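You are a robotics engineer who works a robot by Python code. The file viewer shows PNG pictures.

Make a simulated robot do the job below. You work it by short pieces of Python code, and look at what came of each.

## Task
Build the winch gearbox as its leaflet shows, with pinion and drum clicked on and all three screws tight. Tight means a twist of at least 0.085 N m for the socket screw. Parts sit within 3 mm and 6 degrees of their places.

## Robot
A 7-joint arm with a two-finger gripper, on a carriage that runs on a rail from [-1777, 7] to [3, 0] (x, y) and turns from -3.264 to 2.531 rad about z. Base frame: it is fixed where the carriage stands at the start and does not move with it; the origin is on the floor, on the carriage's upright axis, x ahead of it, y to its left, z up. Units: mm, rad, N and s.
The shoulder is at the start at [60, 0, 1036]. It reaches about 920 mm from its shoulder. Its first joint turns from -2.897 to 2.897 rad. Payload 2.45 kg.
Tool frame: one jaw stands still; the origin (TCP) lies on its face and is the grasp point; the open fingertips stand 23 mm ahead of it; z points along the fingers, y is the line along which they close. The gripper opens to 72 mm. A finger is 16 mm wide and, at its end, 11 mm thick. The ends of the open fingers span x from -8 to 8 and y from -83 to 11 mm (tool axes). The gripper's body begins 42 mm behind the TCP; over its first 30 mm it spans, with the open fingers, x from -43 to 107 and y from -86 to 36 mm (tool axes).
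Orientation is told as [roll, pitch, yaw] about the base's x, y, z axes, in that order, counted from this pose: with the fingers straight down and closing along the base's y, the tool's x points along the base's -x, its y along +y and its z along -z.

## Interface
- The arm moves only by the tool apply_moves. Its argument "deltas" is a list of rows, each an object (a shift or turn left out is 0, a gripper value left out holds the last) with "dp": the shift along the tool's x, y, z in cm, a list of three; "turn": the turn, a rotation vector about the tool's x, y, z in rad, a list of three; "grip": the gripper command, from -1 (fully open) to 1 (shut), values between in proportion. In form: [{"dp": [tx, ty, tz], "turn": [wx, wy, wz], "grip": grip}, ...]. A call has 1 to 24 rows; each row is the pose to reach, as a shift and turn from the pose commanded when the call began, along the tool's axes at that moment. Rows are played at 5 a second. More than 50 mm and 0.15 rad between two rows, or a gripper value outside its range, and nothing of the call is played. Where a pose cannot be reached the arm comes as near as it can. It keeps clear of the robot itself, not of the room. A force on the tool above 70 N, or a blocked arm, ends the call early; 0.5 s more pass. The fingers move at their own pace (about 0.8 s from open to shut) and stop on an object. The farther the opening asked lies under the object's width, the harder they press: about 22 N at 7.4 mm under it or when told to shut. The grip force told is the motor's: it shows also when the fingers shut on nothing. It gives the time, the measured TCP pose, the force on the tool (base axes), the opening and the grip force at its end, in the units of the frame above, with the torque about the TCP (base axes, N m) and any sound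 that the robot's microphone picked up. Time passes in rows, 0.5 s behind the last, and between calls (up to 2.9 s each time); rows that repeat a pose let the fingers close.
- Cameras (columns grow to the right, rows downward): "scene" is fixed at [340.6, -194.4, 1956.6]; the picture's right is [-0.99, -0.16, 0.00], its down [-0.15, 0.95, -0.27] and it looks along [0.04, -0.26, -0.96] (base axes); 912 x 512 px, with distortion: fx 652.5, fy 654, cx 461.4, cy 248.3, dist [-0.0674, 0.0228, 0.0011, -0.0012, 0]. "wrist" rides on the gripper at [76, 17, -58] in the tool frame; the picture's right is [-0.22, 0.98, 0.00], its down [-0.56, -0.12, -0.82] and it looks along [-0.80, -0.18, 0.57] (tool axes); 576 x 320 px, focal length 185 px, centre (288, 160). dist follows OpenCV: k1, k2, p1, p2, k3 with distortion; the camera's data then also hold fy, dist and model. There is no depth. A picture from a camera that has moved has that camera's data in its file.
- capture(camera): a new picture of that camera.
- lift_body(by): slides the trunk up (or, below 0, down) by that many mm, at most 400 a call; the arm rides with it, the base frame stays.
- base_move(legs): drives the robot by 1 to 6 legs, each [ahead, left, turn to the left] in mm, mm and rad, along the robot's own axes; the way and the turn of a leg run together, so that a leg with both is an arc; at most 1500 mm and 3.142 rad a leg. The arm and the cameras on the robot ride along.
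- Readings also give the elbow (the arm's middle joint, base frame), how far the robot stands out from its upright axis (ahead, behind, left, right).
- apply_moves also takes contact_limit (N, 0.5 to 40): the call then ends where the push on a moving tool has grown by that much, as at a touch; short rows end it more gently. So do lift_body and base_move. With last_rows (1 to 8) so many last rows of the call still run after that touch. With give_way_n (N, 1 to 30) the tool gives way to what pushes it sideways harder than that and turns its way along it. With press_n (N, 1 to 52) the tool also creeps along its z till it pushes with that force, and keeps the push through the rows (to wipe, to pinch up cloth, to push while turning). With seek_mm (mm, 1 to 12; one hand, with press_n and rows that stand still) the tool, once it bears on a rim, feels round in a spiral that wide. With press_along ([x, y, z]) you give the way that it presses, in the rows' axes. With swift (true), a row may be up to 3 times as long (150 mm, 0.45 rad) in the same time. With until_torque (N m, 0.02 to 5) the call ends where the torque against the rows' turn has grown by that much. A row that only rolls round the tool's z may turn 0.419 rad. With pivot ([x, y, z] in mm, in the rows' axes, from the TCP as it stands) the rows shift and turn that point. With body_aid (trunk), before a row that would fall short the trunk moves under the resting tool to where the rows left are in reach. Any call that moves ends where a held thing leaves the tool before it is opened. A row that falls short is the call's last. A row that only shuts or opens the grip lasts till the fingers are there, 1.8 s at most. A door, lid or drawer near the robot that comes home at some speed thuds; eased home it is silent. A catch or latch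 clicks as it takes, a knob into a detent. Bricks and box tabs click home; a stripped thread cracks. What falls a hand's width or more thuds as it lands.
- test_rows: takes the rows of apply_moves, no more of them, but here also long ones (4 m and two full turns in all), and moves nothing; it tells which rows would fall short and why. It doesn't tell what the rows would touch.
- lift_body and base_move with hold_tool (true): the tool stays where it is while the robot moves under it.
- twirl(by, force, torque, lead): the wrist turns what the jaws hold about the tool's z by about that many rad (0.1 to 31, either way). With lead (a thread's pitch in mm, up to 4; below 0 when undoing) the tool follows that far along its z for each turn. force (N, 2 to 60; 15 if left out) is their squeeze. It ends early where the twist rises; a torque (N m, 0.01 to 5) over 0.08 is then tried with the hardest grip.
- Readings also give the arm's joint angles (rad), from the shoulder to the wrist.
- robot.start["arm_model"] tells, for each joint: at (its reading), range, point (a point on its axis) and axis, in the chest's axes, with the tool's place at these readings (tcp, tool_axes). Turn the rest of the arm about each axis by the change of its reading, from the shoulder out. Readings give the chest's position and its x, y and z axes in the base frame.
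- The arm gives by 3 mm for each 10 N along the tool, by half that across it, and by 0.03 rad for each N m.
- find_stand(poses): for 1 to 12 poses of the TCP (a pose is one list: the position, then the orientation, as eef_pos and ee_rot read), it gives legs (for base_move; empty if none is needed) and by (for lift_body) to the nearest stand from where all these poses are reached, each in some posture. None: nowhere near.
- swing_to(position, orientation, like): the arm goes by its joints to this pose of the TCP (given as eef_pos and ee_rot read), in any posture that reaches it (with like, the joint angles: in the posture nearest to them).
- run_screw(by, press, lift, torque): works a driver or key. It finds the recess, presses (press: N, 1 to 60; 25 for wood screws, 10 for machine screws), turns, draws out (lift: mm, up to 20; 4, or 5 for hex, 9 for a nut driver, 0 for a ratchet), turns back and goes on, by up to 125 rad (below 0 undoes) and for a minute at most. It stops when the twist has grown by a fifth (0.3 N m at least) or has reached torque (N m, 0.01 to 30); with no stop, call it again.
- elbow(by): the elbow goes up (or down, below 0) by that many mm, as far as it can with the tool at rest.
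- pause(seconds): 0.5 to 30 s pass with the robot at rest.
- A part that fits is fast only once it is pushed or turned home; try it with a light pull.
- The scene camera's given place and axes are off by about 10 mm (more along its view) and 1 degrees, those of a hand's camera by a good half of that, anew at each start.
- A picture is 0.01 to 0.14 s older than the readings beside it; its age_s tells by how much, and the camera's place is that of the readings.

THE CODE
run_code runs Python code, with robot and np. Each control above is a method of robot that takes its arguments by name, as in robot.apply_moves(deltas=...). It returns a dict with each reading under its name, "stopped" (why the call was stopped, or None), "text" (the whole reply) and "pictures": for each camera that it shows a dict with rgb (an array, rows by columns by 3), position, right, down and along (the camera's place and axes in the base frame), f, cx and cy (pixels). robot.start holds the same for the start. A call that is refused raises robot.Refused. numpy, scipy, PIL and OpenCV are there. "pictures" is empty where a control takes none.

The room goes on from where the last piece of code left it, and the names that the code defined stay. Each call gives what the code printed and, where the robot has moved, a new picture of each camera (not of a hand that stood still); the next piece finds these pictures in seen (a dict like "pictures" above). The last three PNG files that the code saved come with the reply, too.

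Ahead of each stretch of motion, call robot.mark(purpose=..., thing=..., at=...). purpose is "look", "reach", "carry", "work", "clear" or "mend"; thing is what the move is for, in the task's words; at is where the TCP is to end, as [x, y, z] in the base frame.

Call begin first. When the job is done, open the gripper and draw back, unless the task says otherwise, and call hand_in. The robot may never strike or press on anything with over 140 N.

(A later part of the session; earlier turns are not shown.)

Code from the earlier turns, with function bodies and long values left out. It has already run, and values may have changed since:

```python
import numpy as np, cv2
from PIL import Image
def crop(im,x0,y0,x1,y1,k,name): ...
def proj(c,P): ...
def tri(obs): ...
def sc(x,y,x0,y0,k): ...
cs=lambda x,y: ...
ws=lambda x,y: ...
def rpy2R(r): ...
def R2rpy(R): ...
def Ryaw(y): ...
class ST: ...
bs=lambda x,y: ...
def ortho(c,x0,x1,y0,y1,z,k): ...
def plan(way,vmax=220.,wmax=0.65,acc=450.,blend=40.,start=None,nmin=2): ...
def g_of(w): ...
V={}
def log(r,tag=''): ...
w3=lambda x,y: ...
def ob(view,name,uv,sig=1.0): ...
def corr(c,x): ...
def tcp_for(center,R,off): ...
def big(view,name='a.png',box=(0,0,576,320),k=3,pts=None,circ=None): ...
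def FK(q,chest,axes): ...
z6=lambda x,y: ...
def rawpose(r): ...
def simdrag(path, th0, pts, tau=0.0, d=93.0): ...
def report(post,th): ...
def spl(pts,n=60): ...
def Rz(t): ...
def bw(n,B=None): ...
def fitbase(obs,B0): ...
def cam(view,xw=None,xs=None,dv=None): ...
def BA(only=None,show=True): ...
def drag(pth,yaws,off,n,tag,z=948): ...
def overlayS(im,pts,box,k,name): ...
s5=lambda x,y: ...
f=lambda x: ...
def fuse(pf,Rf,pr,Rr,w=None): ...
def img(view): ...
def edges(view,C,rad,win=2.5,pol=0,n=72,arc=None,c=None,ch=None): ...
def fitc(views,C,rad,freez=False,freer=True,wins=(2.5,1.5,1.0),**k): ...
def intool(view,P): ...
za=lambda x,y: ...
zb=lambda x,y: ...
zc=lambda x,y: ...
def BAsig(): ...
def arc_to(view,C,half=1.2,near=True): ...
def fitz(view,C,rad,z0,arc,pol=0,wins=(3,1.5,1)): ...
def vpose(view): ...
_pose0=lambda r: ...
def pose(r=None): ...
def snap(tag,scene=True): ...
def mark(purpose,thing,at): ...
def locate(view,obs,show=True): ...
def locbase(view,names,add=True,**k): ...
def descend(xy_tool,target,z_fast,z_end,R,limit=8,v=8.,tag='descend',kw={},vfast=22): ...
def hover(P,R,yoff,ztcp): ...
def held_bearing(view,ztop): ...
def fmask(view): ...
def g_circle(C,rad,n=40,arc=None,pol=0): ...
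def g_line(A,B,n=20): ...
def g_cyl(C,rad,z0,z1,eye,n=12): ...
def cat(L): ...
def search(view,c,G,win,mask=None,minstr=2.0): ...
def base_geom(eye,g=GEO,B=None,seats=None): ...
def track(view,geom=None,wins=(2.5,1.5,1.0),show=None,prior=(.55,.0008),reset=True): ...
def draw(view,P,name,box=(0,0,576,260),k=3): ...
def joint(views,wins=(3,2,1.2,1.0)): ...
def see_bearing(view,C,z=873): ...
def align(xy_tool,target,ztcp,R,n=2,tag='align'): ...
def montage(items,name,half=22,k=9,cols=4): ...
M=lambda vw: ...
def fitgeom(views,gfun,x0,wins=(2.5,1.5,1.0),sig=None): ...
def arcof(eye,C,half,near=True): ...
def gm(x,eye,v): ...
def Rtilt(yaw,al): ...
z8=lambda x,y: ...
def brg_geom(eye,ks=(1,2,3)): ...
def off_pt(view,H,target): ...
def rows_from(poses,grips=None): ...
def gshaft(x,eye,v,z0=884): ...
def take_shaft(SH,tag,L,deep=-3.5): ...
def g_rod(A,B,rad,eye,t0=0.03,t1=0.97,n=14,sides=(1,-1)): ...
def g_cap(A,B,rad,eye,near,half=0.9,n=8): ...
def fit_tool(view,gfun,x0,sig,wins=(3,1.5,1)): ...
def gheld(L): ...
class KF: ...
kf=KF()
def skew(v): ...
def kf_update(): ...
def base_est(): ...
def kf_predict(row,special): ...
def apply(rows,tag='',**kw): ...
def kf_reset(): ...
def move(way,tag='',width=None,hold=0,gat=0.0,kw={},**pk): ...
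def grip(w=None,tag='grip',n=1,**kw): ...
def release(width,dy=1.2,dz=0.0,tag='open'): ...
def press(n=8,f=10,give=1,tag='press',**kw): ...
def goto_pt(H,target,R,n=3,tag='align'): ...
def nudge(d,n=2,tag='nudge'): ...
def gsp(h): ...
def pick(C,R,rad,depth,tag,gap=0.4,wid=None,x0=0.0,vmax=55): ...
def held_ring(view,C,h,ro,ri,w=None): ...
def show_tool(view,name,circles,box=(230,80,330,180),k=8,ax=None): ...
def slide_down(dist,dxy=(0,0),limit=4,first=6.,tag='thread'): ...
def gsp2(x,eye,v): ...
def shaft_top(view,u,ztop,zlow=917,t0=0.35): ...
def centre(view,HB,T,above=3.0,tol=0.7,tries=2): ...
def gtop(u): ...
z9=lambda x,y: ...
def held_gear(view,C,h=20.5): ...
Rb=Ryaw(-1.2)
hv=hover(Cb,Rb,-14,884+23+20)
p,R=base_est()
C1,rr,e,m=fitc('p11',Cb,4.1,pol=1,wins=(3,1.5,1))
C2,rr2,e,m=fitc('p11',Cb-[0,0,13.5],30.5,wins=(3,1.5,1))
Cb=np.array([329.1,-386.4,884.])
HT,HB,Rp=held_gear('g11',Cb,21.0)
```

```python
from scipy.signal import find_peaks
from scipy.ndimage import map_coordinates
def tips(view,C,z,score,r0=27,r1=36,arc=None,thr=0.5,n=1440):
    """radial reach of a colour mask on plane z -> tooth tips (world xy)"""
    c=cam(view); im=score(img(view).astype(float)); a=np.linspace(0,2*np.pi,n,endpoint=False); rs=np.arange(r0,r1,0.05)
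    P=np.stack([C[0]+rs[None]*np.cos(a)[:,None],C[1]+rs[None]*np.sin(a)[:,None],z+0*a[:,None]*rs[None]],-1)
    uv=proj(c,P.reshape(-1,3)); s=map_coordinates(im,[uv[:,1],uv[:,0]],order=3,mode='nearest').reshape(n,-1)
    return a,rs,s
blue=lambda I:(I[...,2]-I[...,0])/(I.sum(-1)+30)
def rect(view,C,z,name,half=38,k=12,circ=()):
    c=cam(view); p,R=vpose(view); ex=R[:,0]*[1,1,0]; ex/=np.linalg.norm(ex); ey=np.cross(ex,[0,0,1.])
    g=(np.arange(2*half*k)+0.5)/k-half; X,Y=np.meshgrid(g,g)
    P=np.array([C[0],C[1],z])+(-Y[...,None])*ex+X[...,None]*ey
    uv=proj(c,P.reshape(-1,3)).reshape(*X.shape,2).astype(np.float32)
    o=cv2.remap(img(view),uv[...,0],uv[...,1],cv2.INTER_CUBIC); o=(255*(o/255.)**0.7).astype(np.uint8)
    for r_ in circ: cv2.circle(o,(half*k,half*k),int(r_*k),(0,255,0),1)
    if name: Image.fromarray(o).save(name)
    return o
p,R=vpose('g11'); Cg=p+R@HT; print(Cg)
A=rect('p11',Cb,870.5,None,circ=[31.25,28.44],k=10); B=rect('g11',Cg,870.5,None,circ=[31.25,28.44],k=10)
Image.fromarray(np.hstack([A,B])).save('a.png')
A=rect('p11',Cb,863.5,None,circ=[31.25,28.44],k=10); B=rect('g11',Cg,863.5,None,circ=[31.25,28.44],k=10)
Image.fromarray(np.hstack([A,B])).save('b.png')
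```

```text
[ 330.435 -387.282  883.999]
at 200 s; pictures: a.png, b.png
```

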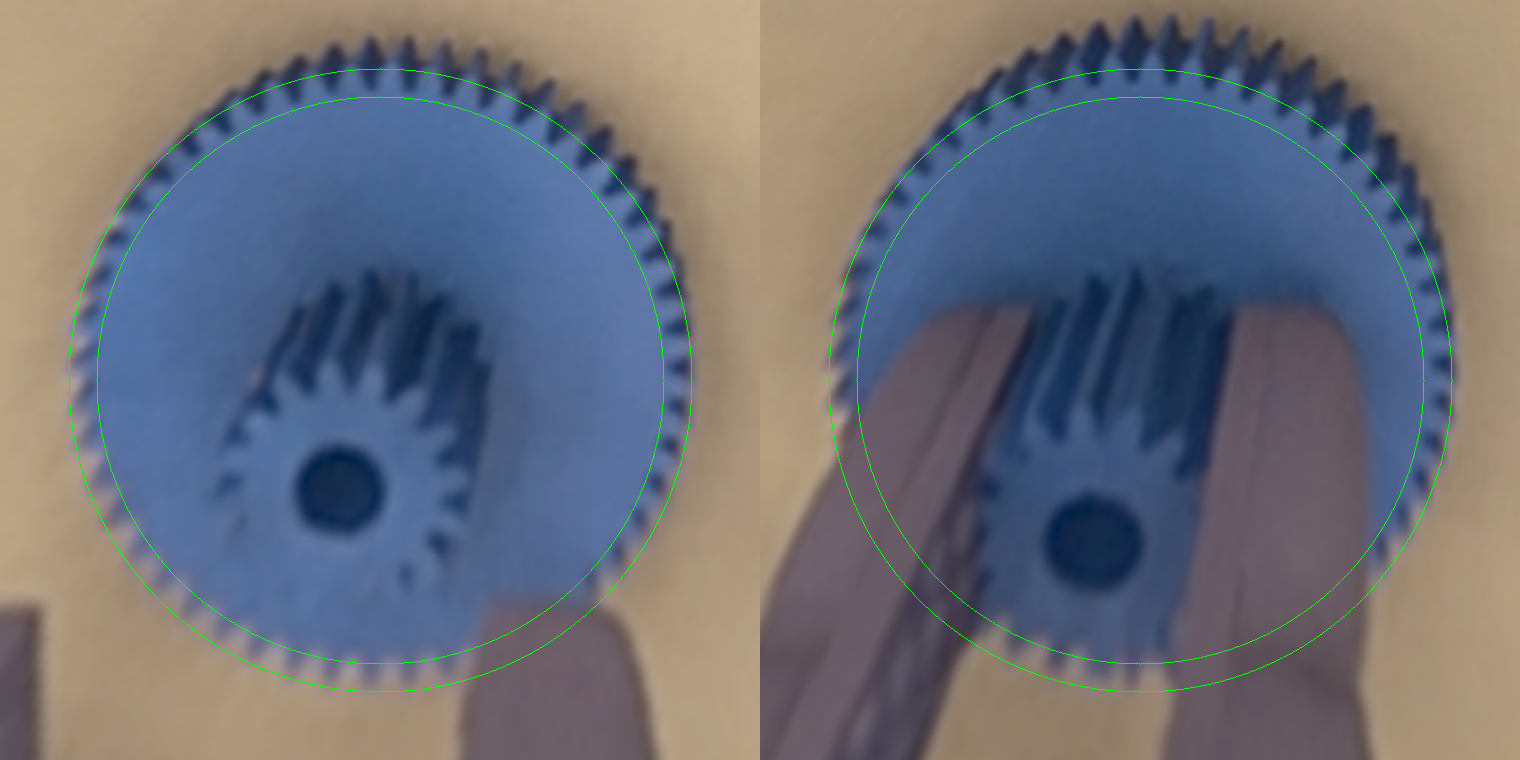

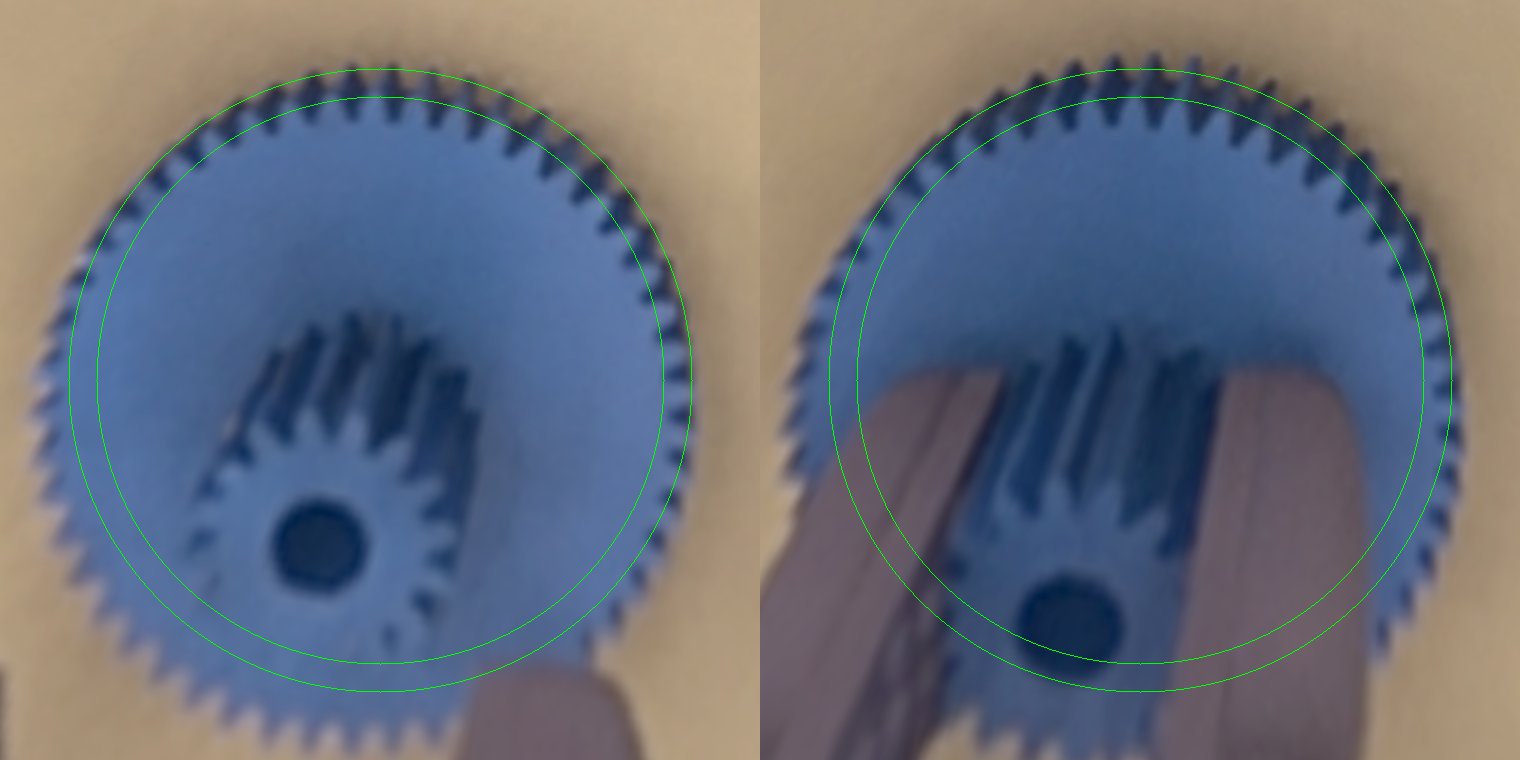

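```python
HT=np.array([-0.4,-9.05,11.4]); HB=HT+[0,0,21.6]
T2=bw([0,0,980.7]); p,R=base_est()
a=tcp_for(T2+[0,0,15.5],Rb,HB); mark('carry','blue gear',tcp_for(bw([0,0,931.3]),Rb,HB))
r=move([(np.r_[p[:2],960],Rb),(np.r_[p[:2]+[50,5],1047],Rb),(np.r_[a[:2],1047],Rb),(a,Rb)],'carry',blend=30)
snap('h11',False); track('h11',show='a.png'); x=shaft_top('h11',0,980.7); print(off_pt('h11',HB,T2).round(2))
```

```text
carry t=202.3 p=[582.8, -352.8, 1029.9] rot=[0.0, 0.002, -1.202] F=[-0.1, 0.1, 0.2] T=[-0.01, 0.01, 0.03] w=18.1 g=21.3 stop=None 
track h11 [-0.17  0.71  0.69] [ 0.3 -0.1 -0.1] n 169 med px 0.19
shaft top off [ 1.23  0.61 -0.02] 33 0.26
[-0.32  1.9  16.78]
at 202 s; pictures: scene, wrist, a.png
```

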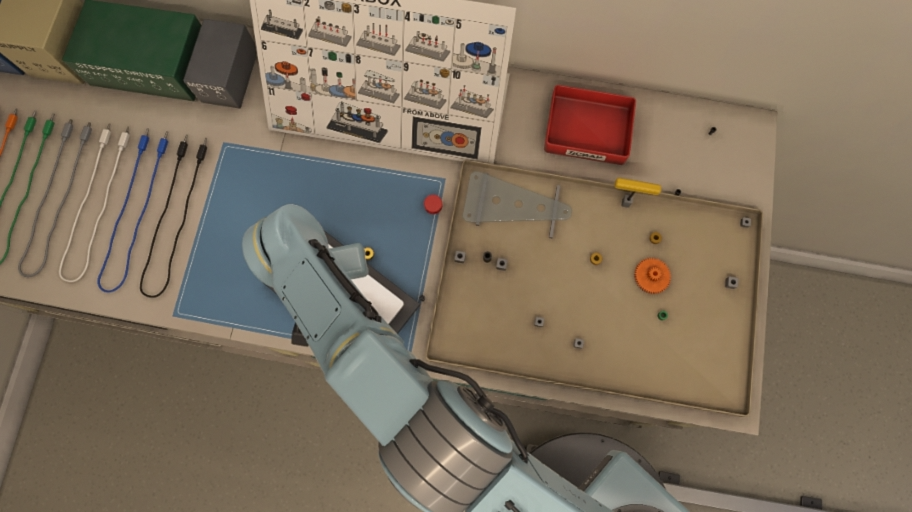

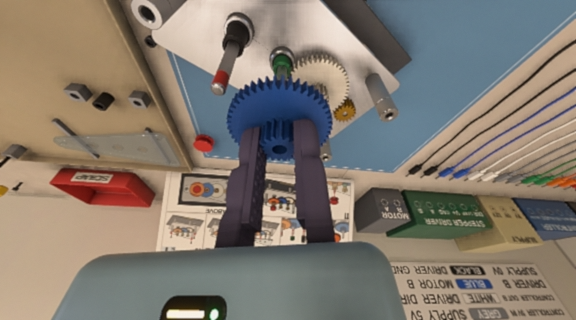

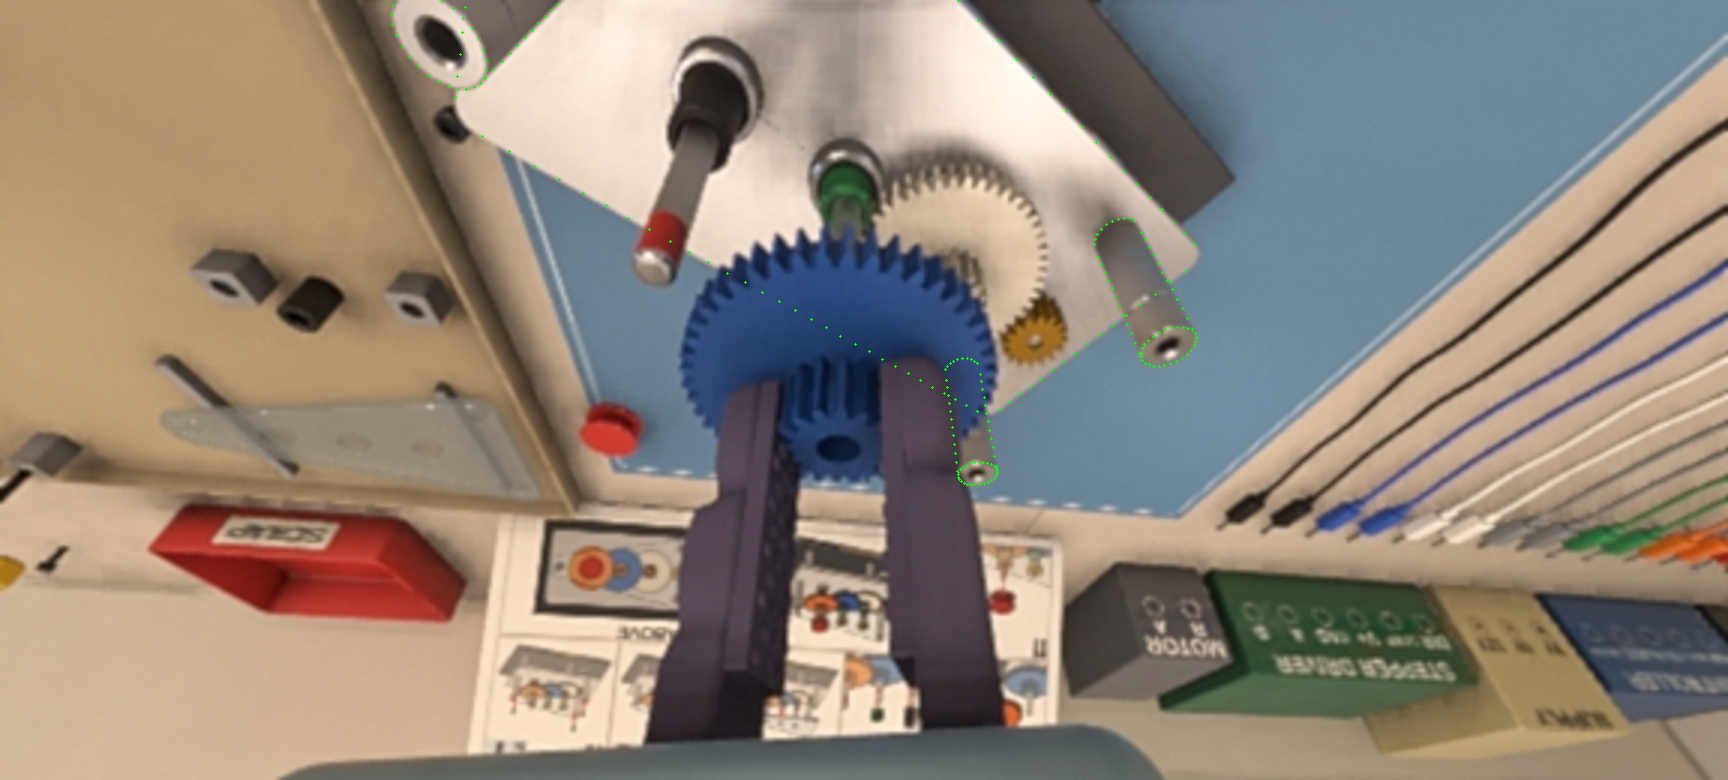

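```python
for v in ['i9','i9b','h10','i10']:
    try: print(v,end=' '); shaft_top(v,0,980.7,t0=0.45)
    except Exception as e: print(e)
for v in ['h10','i10','h11']:
    print(v,end=' red '); shaft_top(v,40,994.5,t0=0.45)
montage([('i9b',T2),('h10',T2),('i10',T2),('h11',bw([0,40,994.5]))],'a.png')
```

```text
i9 shaft top off [-1.01 -1.63  0.24] 33 0.12
i9b shaft top off [ 0.13 -0.94  0.02] 25 0.1
h10 shaft top off [-0.94 -0.74  0.24] 31 0.2
i10 shaft top off [ 0.12 -0.38 -0.  ] 8 0.1
h10 red shaft top off [ 2.53 -0.39 -1.1 ] 37 0.22
i10 red shaft top off [-0.02 -0.64  0.11] 35 0.19
h11 red shaft top off [-0.93 -0.92 -0.08] 39 0.18
at 202 s; pictures: a.png
```

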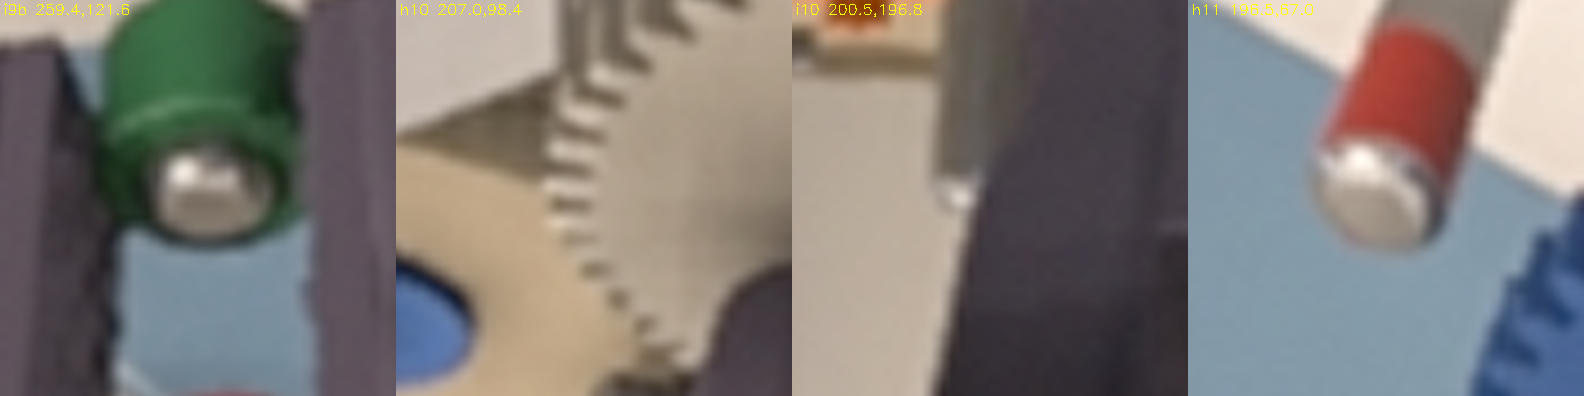

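```python
T2=bw([0,0,980.7])+[-0.2,-0.6,0]
o=centre('h11',HB,T2,above=3.5,tol=0.6,tries=1)
```

```text
nudge t=203.2 p=[582.8, -356.4, 1016.0] rot=[0.0, 0.004, -1.202] F=[-0.3, -0.2, 0.0] T=[-0.02, 0.02, 0.0] w=18.1 g=21.6 stop=None 
track h11b [0.04 0.98 0.83] [ 0.3 -0.1  0. ] n 162 med px 0.19
offset [-0.32 -0.92  3.22]
at 203 s; pictures: scene, wrist
```

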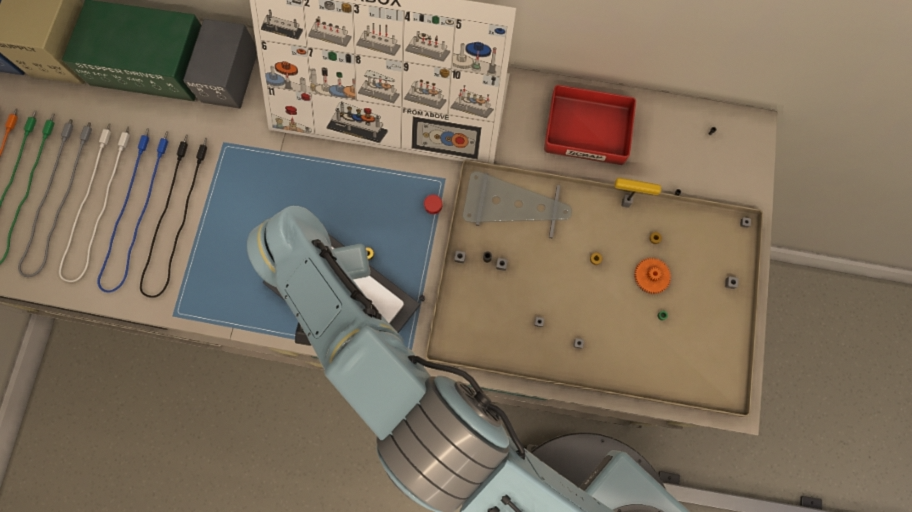

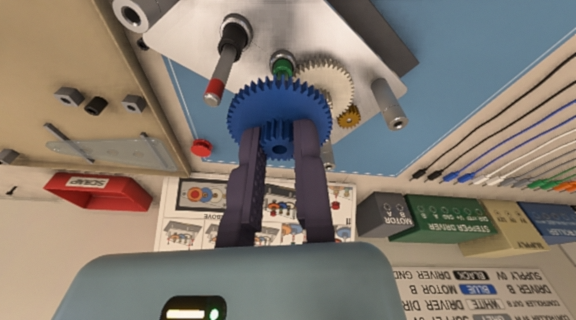

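```python
def thread(dist,d0=(0,0),d1=(0,0),limit=4,tag='thread',first=7.):
    """d0: sideways fix made in the first row; d1: further drift made while sliding"""
    kf_update(); zs=[0.6,2.2,4.5,first]; n=int(np.ceil((dist-first-3)/5)); zs+=list(first+(dist-3-first)*np.arange(1,n+1)/n)+[dist-1.5,dist]
    rows=[]
    for z in zs:
        k=max(0,z-first)/(dist-first); rows.append({'dp':[float(q) for q in kf.R.T@np.array([d0[0]+k*d1[0],d0[1]+k*d1[1],-z])/10]})
    return apply(rows,tag,contact_limit=limit)
r=thread(o[2]+980.7-931.3+0.5,(0.3,0.8),(0.2,0.5))
snap('i11',False); track('i11'); print(off_pt('i11',HB,bw([0,0,931.3])).round(2))
big('i11','a.png',(150,0,450,240),3)
```

```text
thread t=206.9 p=[582.9, -354.2, 966.6] rot=[0.0, 0.002, -1.202] F=[-0.7, -0.2, 1.2] T=[-0.01, 0.01, 0.02] w=18.1 g=22.4 stop=stopped in row 15: the force on the tool changed by as much as was asked; the commanded pose now lies on the row's line, as far along as the tool got stopped in row 15: the force on the tool changed by as much as was asked; the commanded pose now lies on the row's line, as far along as the tool got
track i11 [0.45 0.43 0.36] [ 0.3 -0.3 -0.2] n 183 med px 0.23
[ 0.   -0.    2.27]
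at 207 s; pictures: scene, wrist, a.png
```

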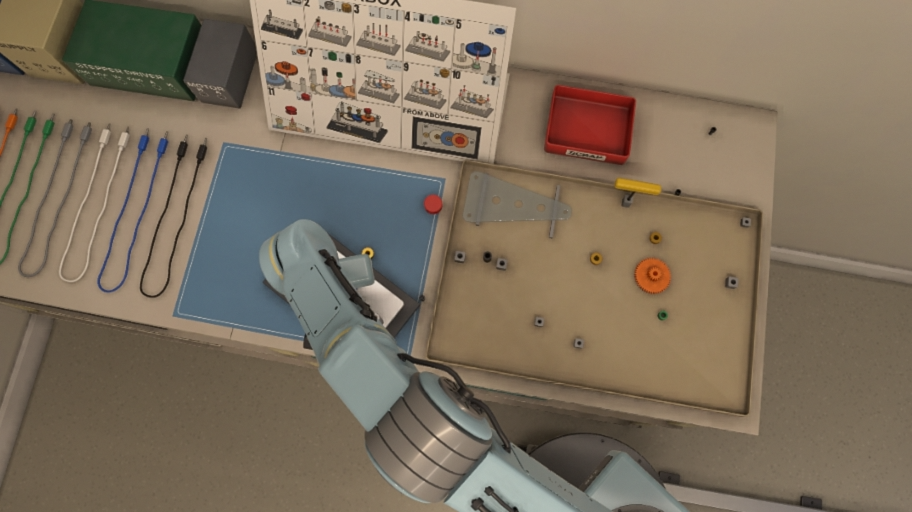

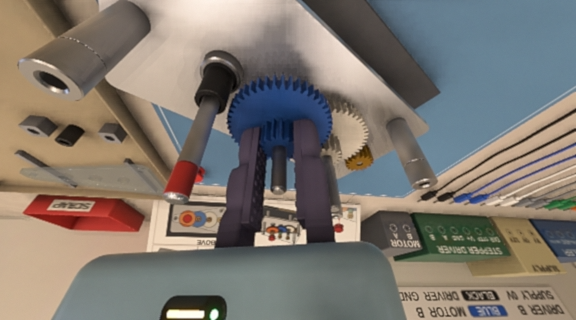

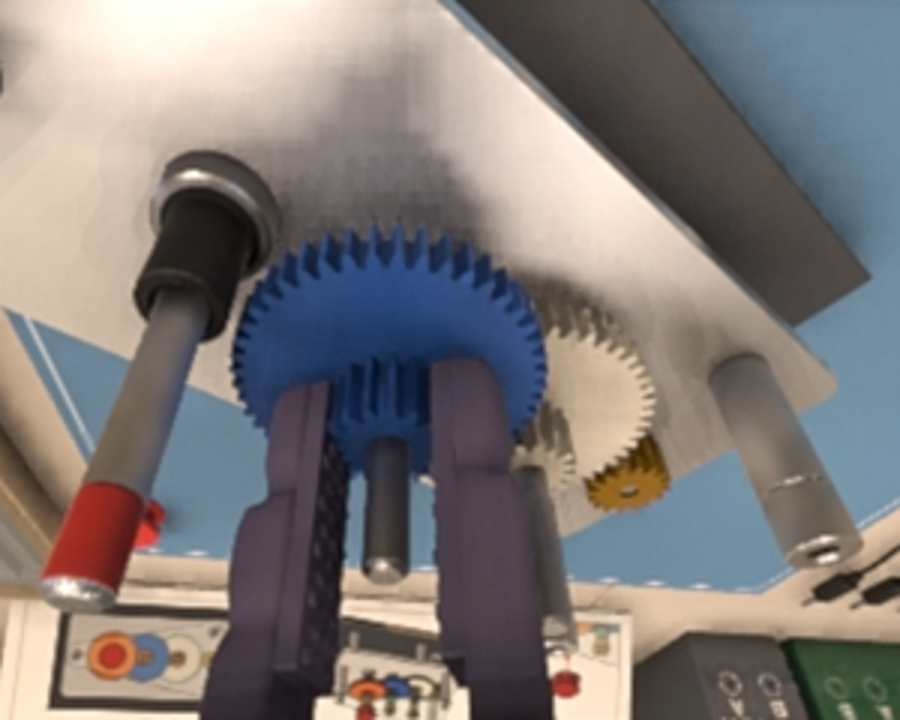

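```python
p,R=pose()
mark('clear','blue gear',p+[0,0,65]); release(25,2.0)
Co=np.array([63,-485.5,885.1])
hv=hover(Co,Rb,-14,885+23+20); p,R=base_est()
mark('reach','orange gear',hv)
r=move([(p+[0,0,72],R),(np.r_[hv[:2]+[200,60],1035],Rb),(np.r_[hv[:2],975],Rb),(hv,Rb)],'toorange',width=30,gat=0.5,blend=25)
snap('p12'); 
C1,rr,e,m=fitc('p12',Co,4.1,pol=1,wins=(4,2.5,1.5,1)); print(C1.round(2),rr,e,m)
A=rect('p12',C1,870.5,None,circ=[31.25,28.44],k=10); B=rect('p12',C1,885.1,None,circ=[4.1,11.25],k=10)
Image.fromarray(np.hstack([A,B])).save('a.png')
```

```text
open t=207.8 p=[585.4, -353.9, 966.3] rot=[0.0, 0.002, -1.202] F=[0.0, 0.0, 0.6] T=[0.01, 0.0, 0.01] w=24.8 g=0.0 stop=None 
toorange t=211.8 p=[76.8, -482.2, 926.1] rot=[0.005, 0.0, -1.2] F=[-0.4, -0.5, -0.2] T=[0.03, -0.03, -0.01] w=30.1 g=0.1 stop=None 
[  61.66 -484.78  885.1 ] 4.079182957121117 0.086043018340934 72
at 212 s; pictures: scene, wrist, a.png
```

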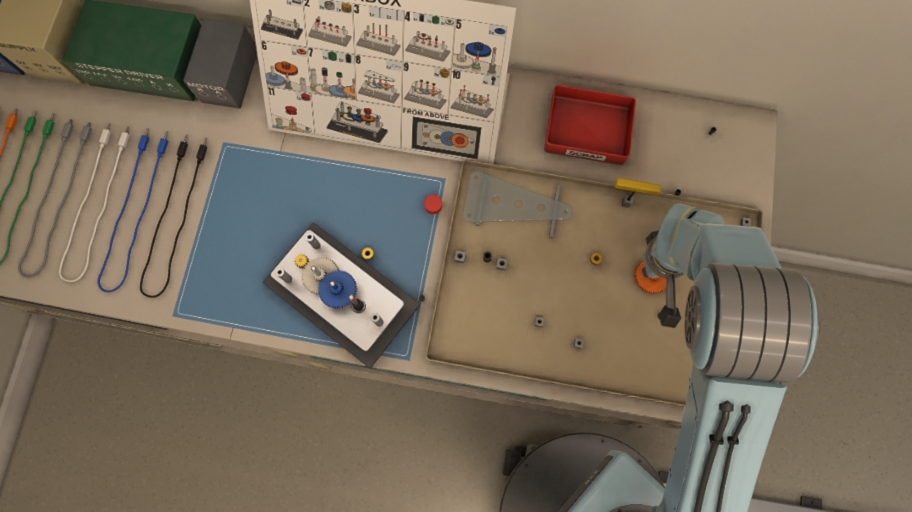

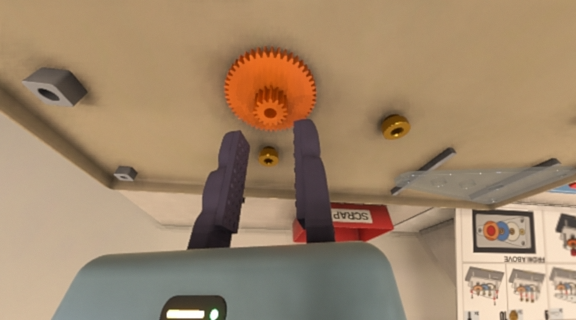

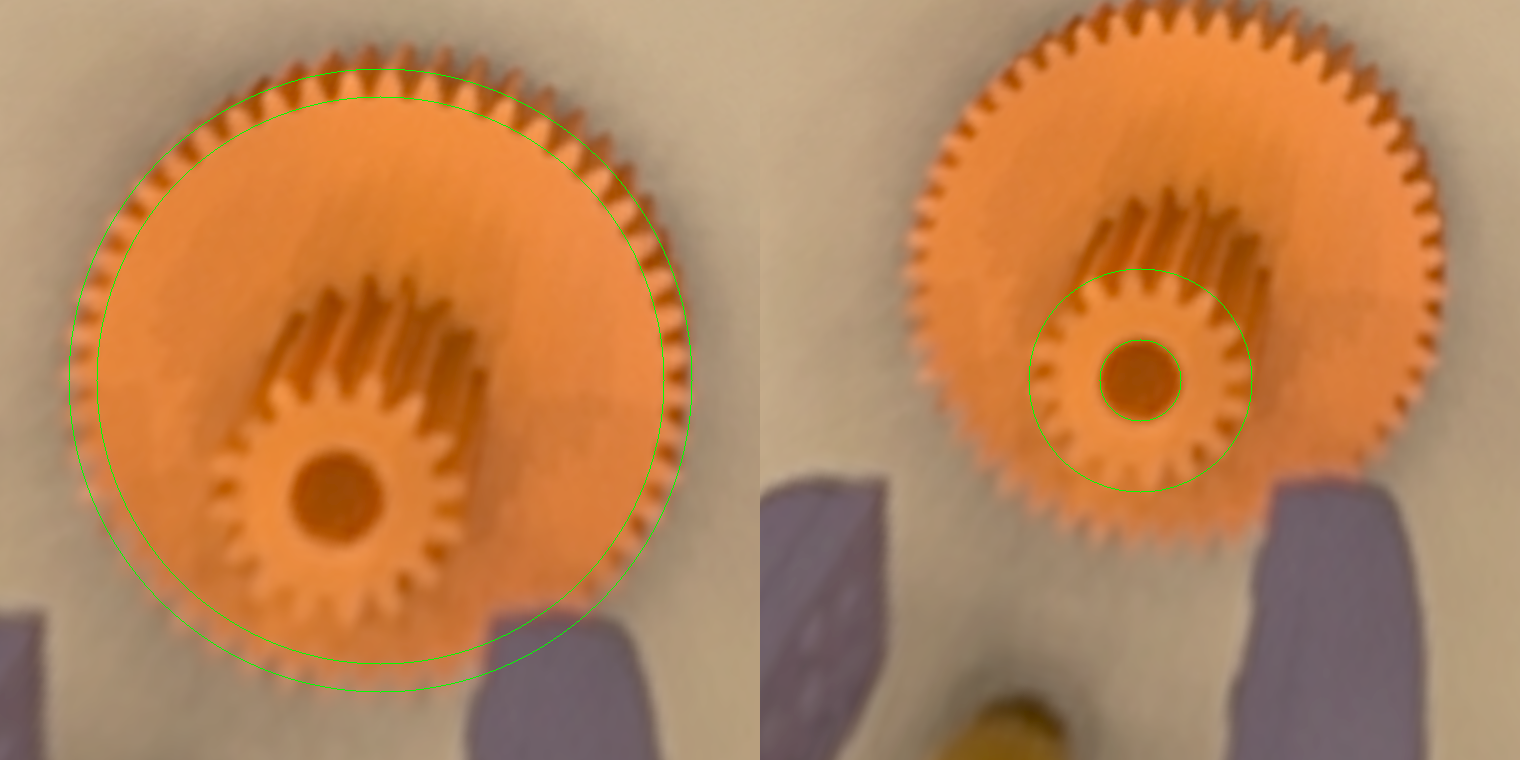

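```python
Co=C1.copy(); mark('reach','orange gear',tcp_for(Co-[0,0,11],Rb,[0,-10.4,23]))
pick(Co,Rb,10.0,11.0,'g12')
HT,HB,Rp=held_gear('g12',Co,21.6)
p,R=vpose('g12'); Cg=p+R@HT
A=rect('g12',Cg,870.5,None,circ=[31.25,28.44],k=10); B=rect('g12',Cg,885.1,None,circ=[4.1,11.25],k=10)
Image.fromarray(np.hstack([A,B])).save('a.png')
for v in ['i11','h11b']:
    print(v,end=' red '); shaft_top(v,40,994.5,t0=0.45)
```

```text
down t=213.0 p=[71.5, -481.0, 897.7] rot=[0.003, 0.0, -1.2] F=[0.0, 0.0, 0.1] T=[0.01, -0.01, 0.02] w=30.1 g=0.0 stop=None 
grip t=213.8 p=[71.1, -481.1, 897.8] rot=[-0.003, 0.001, -1.201] F=[0.4, -0.4, -0.4] T=[-0.01, 0.03, 0.0] w=17.6 g=21.9 stop=None mean force: [-0.13, -0.36, 0.45]
held top [ 0.94 -8.69 12.72] 4.13 0.09 72
i11 red shaft top off [-0.36 -0.09 -0.53] 40 0.19
h11b red shaft top off [-0.81 -1.06 -0.09] 39 0.19
at 214 s; pictures: scene, wrist, a.png
```

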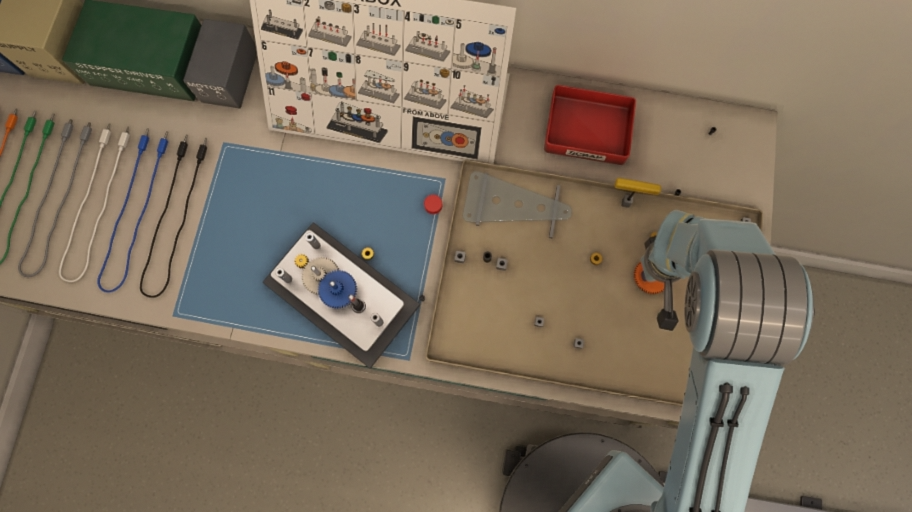

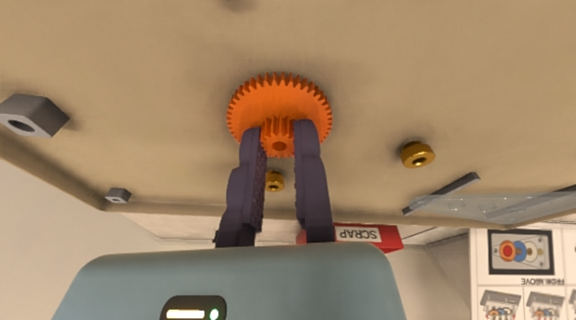

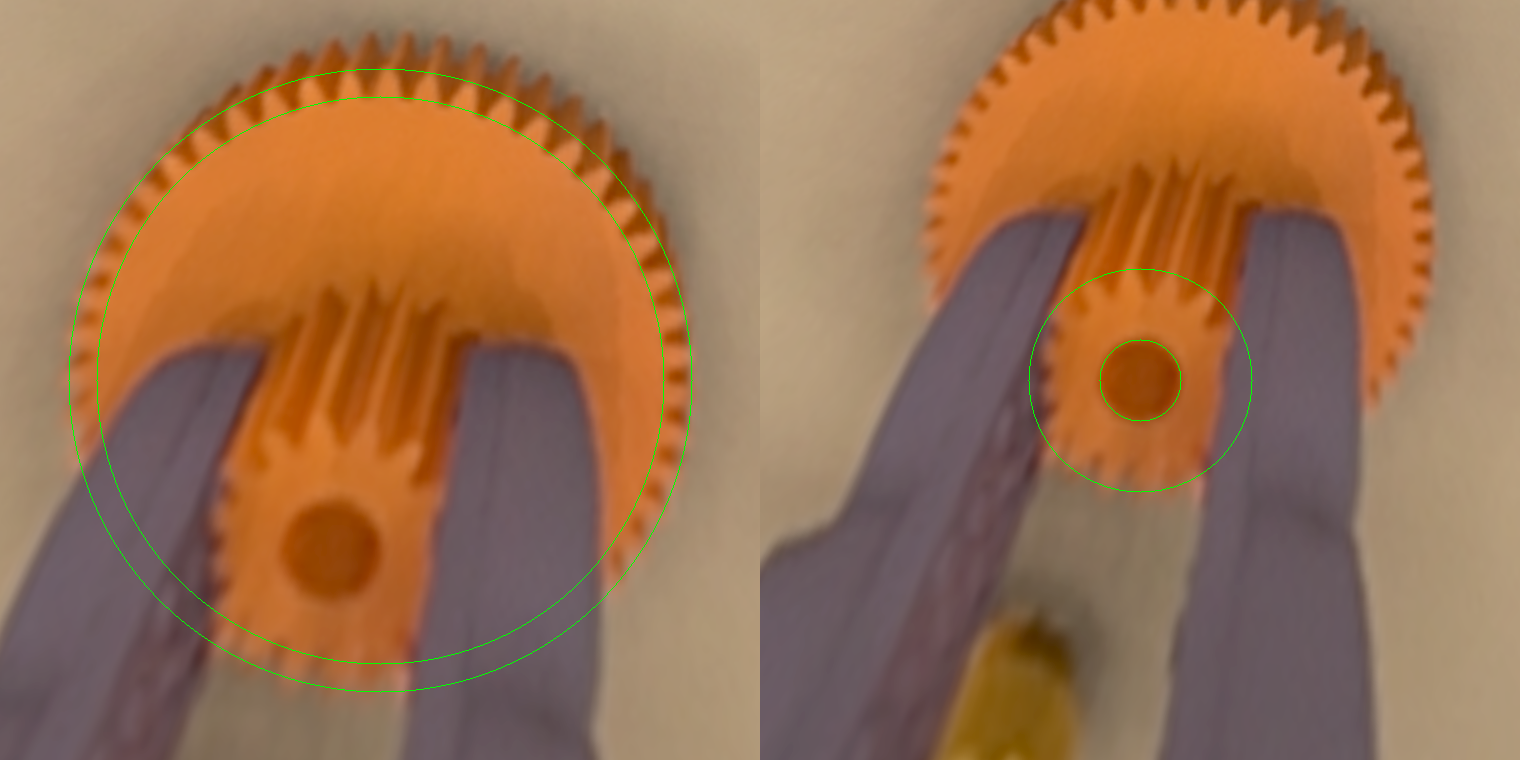

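```python
T3=bw([0,40,994.5])+[-0.5,-0.6,0]; p,R=base_est()
a=tcp_for(T3+[0,0,9],Rb,HB); mark('carry','orange gear',tcp_for(bw([0,40,941.3]),Rb,HB))
r=move([(np.r_[p[:2],960],Rb),(np.r_[p[:2]+[150,50],1052],Rb),(np.r_[a[:2],1052],Rb),(a,Rb)],'carry',blend=30)
snap('h12',False); track('h12',show='a.png'); print(off_pt('h12',HB,T3).round(2))
```

```text
carry t=217.7 p=[548.0, -339.8, 1037.2] rot=[-0.003, 0.001, -1.201] F=[0.6, -0.4, -0.2] T=[0.03, 0.02, 0.01] w=17.6 g=22.5 stop=None 
track h12 [-0.49  0.52  0.91] [-0.  -0.4 -0.2] n 237 med px 0.2
[-0.06 -1.63  8.67]
at 218 s; pictures: scene, wrist, a.png
```

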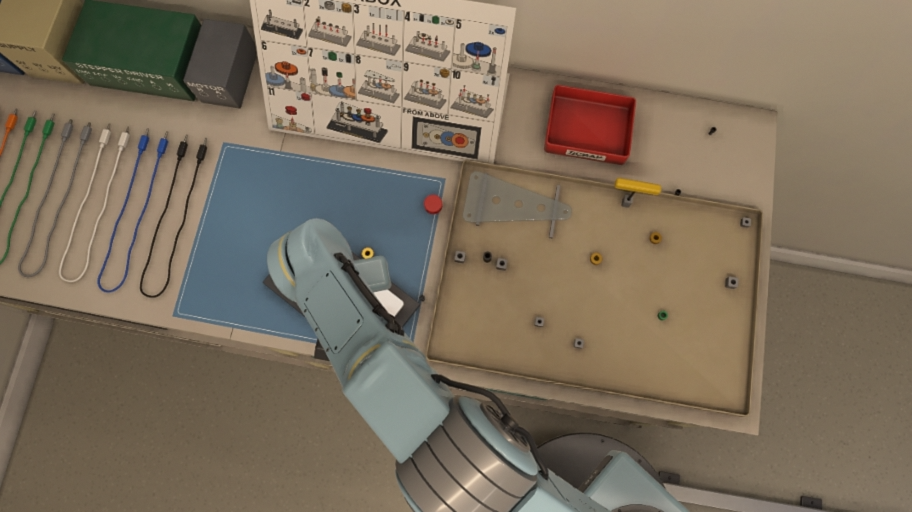

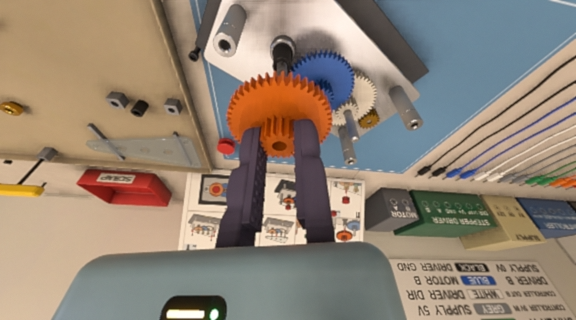

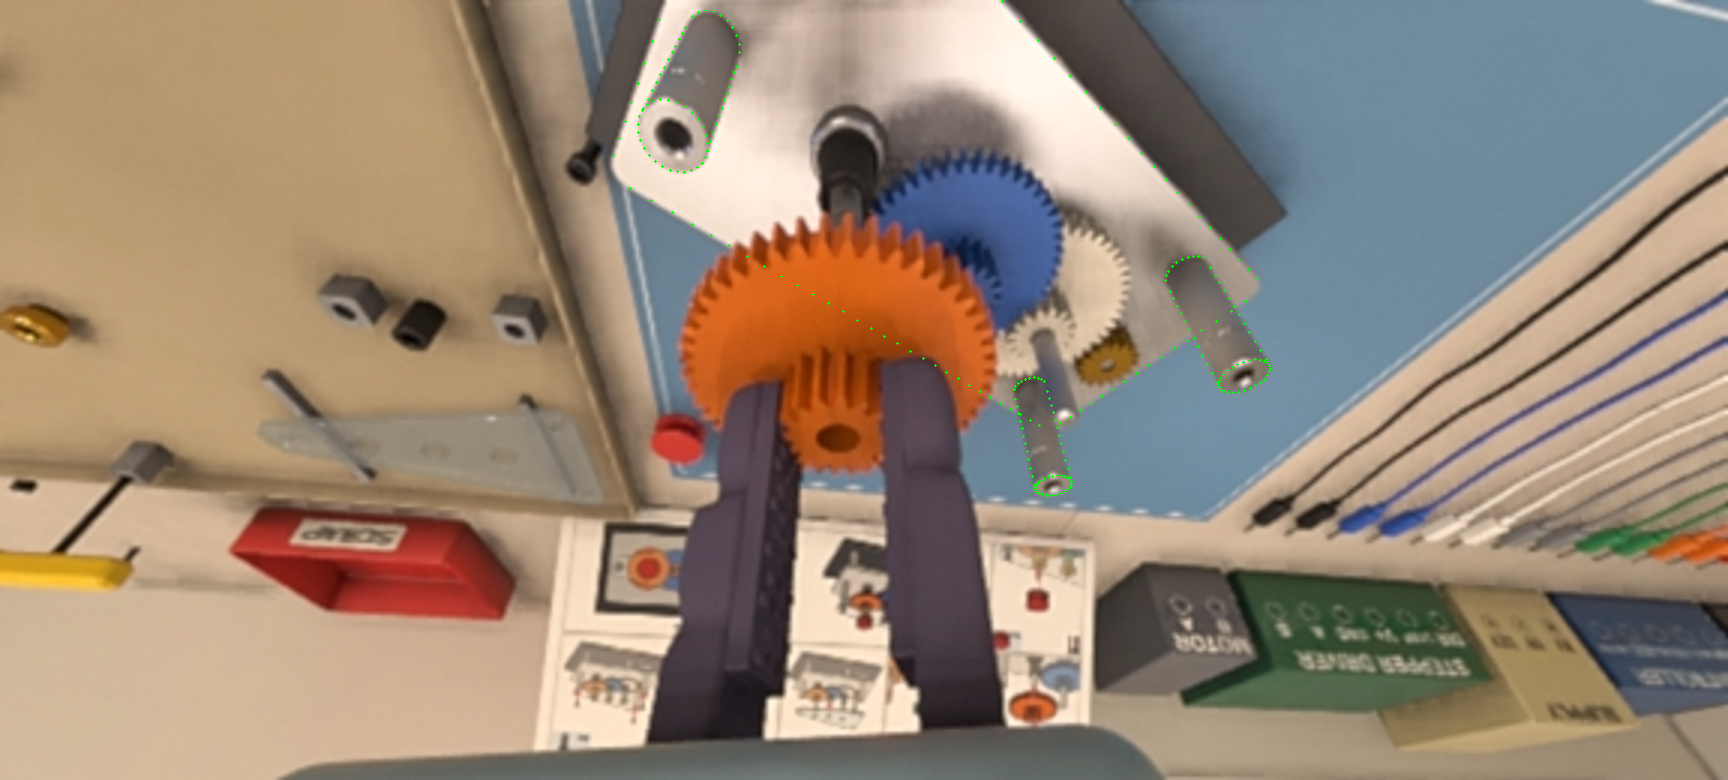

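```python
o=centre('h12',HB,T3,above=3.5,tol=0.6,tries=1)
if np.hypot(*o[:2])<1.3:
    r=thread(o[2]+994.5-941.3,(-0.85*o[0],-0.85*o[1]),(0.5,0.6))
    snap('i12',False); track('i12'); print(off_pt('i12',HB,bw([0,40,941.3])).round(2))
    big('i12','a.png',(150,0,450,240),3)
```

```text
nudge t=218.5 p=[546.7, -337.1, 1032.6] rot=[-0.001, 0.001, -1.201] F=[-0.2, -0.2, 0.0] T=[0.0, -0.02, -0.02] w=17.6 g=21.3 stop=None 
track h12b [0.65 1.13 1.52] [ 0.1 -0.8 -0. ] n 232 med px 0.21
offset [0.61 1.57 4.81]
at 219 s; pictures: scene, wrist
```

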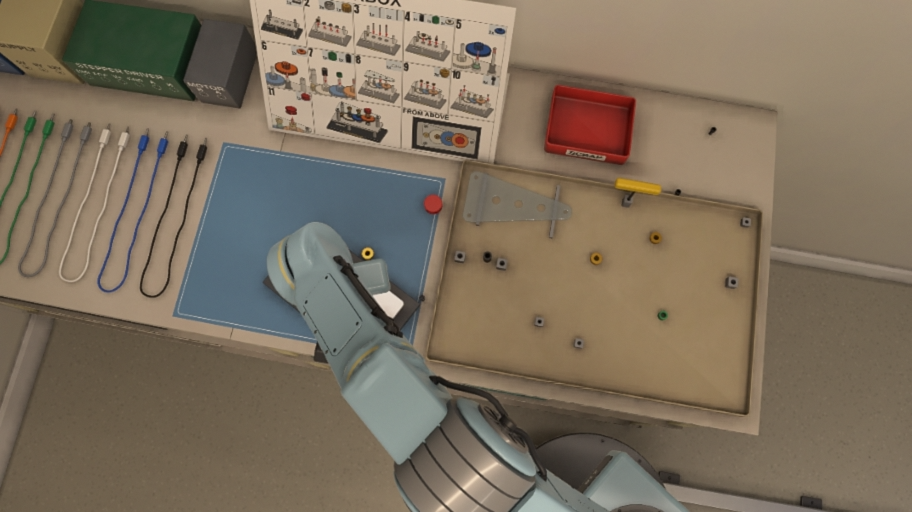

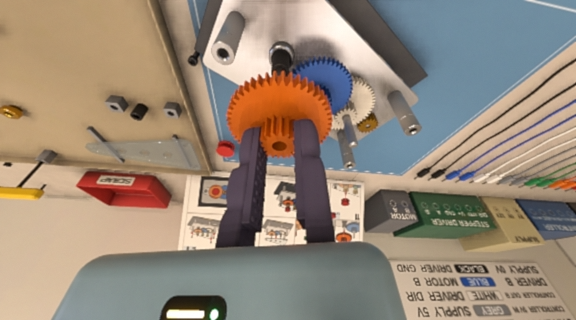

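```python
r=thread(o[2]+994.5-941.3,(-0.7*o[0],-0.7*o[1]),(0.4,0.5),first=8.5)
snap('i12',False); track('i12'); print(off_pt('i12',HB,bw([0,40,941.3])).round(2))
big('i12','a.png',(150,0,450,240),3)
```

```text
thread t=222.1 p=[548.6, -334.8, 978.9] rot=[-0.003, 0.001, -1.201] F=[0.6, 0.5, -0.4] T=[0.0, -0.01, 0.03] w=17.6 g=21.1 stop=stopped in row 15: the force on the tool changed by as much as was asked; the commanded pose now lies on the row's line, as far along as the tool got stopped in row 15: the force on the tool changed by as much as was asked; the commanded pose now lies on the row's line, as far along as the tool got
track i12 [-0.23  0.06  0.57] [ 0.  -0.3 -0.3] n 231 med px 0.2
[0.53 1.82 3.8 ]
at 222 s; pictures: scene, wrist, a.png
```

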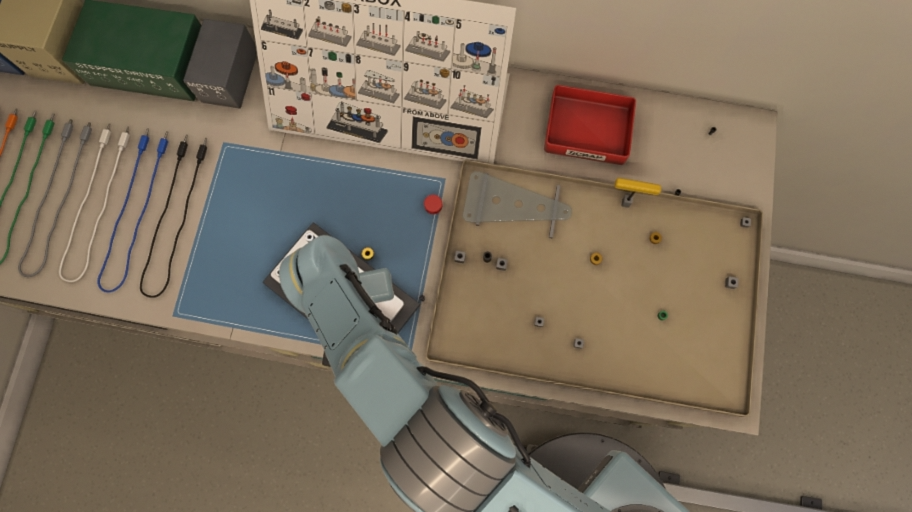

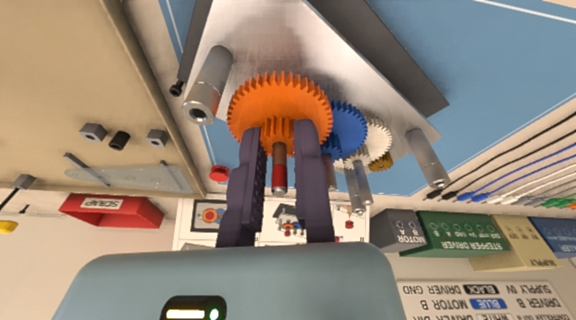

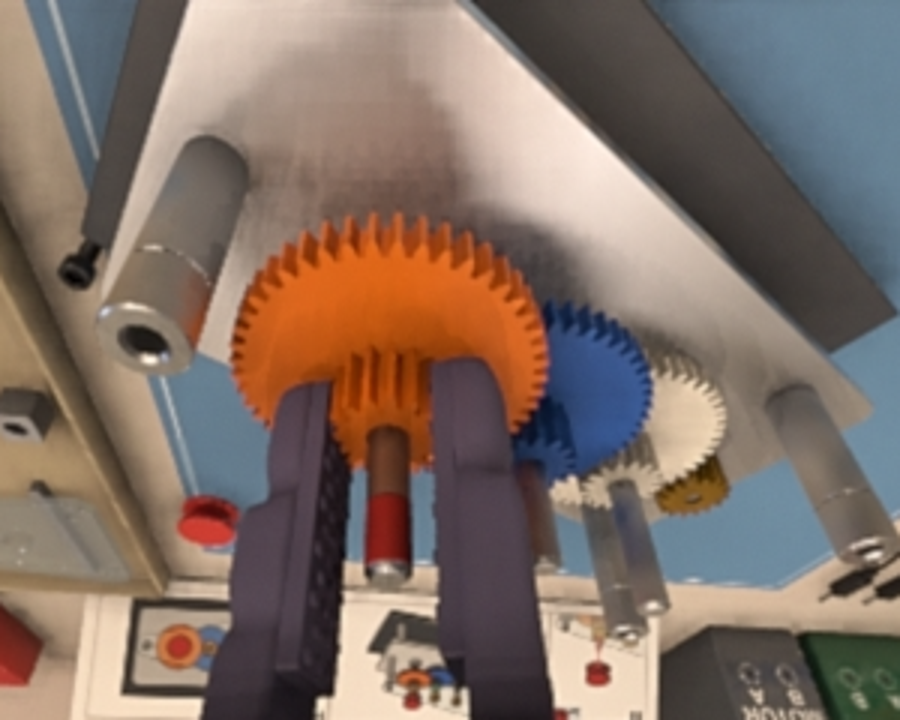

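```python
p,R=pose()
mark('clear','orange gear',p+[0,0,55]); release(25,2.0)
Cs=np.array([348,-467.9,883.7]); Rs=Ryaw(-0.75)
hv=hover(Cs,Rs,-11,883.7+23+18); p,R=base_est()
mark('reach','black spacer',hv)
r=move([(p+[0,0,60],R),(np.r_[hv[:2]+[50,35],1030],Rs),(np.r_[hv[:2],975],Rs),(hv,Rs)],'tospacer',width=23,gat=0.5,blend=25)
snap('p13')
x,n,e=fitgeom(['p13'],gsp(20),np.r_[Cs,7.15,4.2],wins=(4,2.5,1.5,1),sig=[5,5,0.3,0.2,0.3]); print(x.round(2),n,e)
big('p13','a.png',(200,40,360,190),6,circ=[(x[:3],x[3]),(x[:3],x[4]),(x[:3]-[0,0,20],x[3])])
crop(seen['scene']['rgb'],255,210,435,375,5,'b.png')
```

```text
open t=223.0 p=[549.2, -334.4, 979.6] rot=[-0.003, 0.001, -1.201] F=[0.1, -0.4, 0.2] T=[-0.01, -0.01, 0.02] w=25.0 g=0.2 stop=None 
tospacer t=225.6 p=[356.5, -463.0, 928.5] rot=[0.002, -0.005, -0.746] F=[-0.8, 0.1, 0.3] T=[-0.02, 0.02, 0.01] w=22.9 g=0.1 stop=None 
[ 348.31 -468.32  883.9     7.42    4.11] 59 0.19
at 226 s; pictures: scene, wrist, a.png, b.png
```

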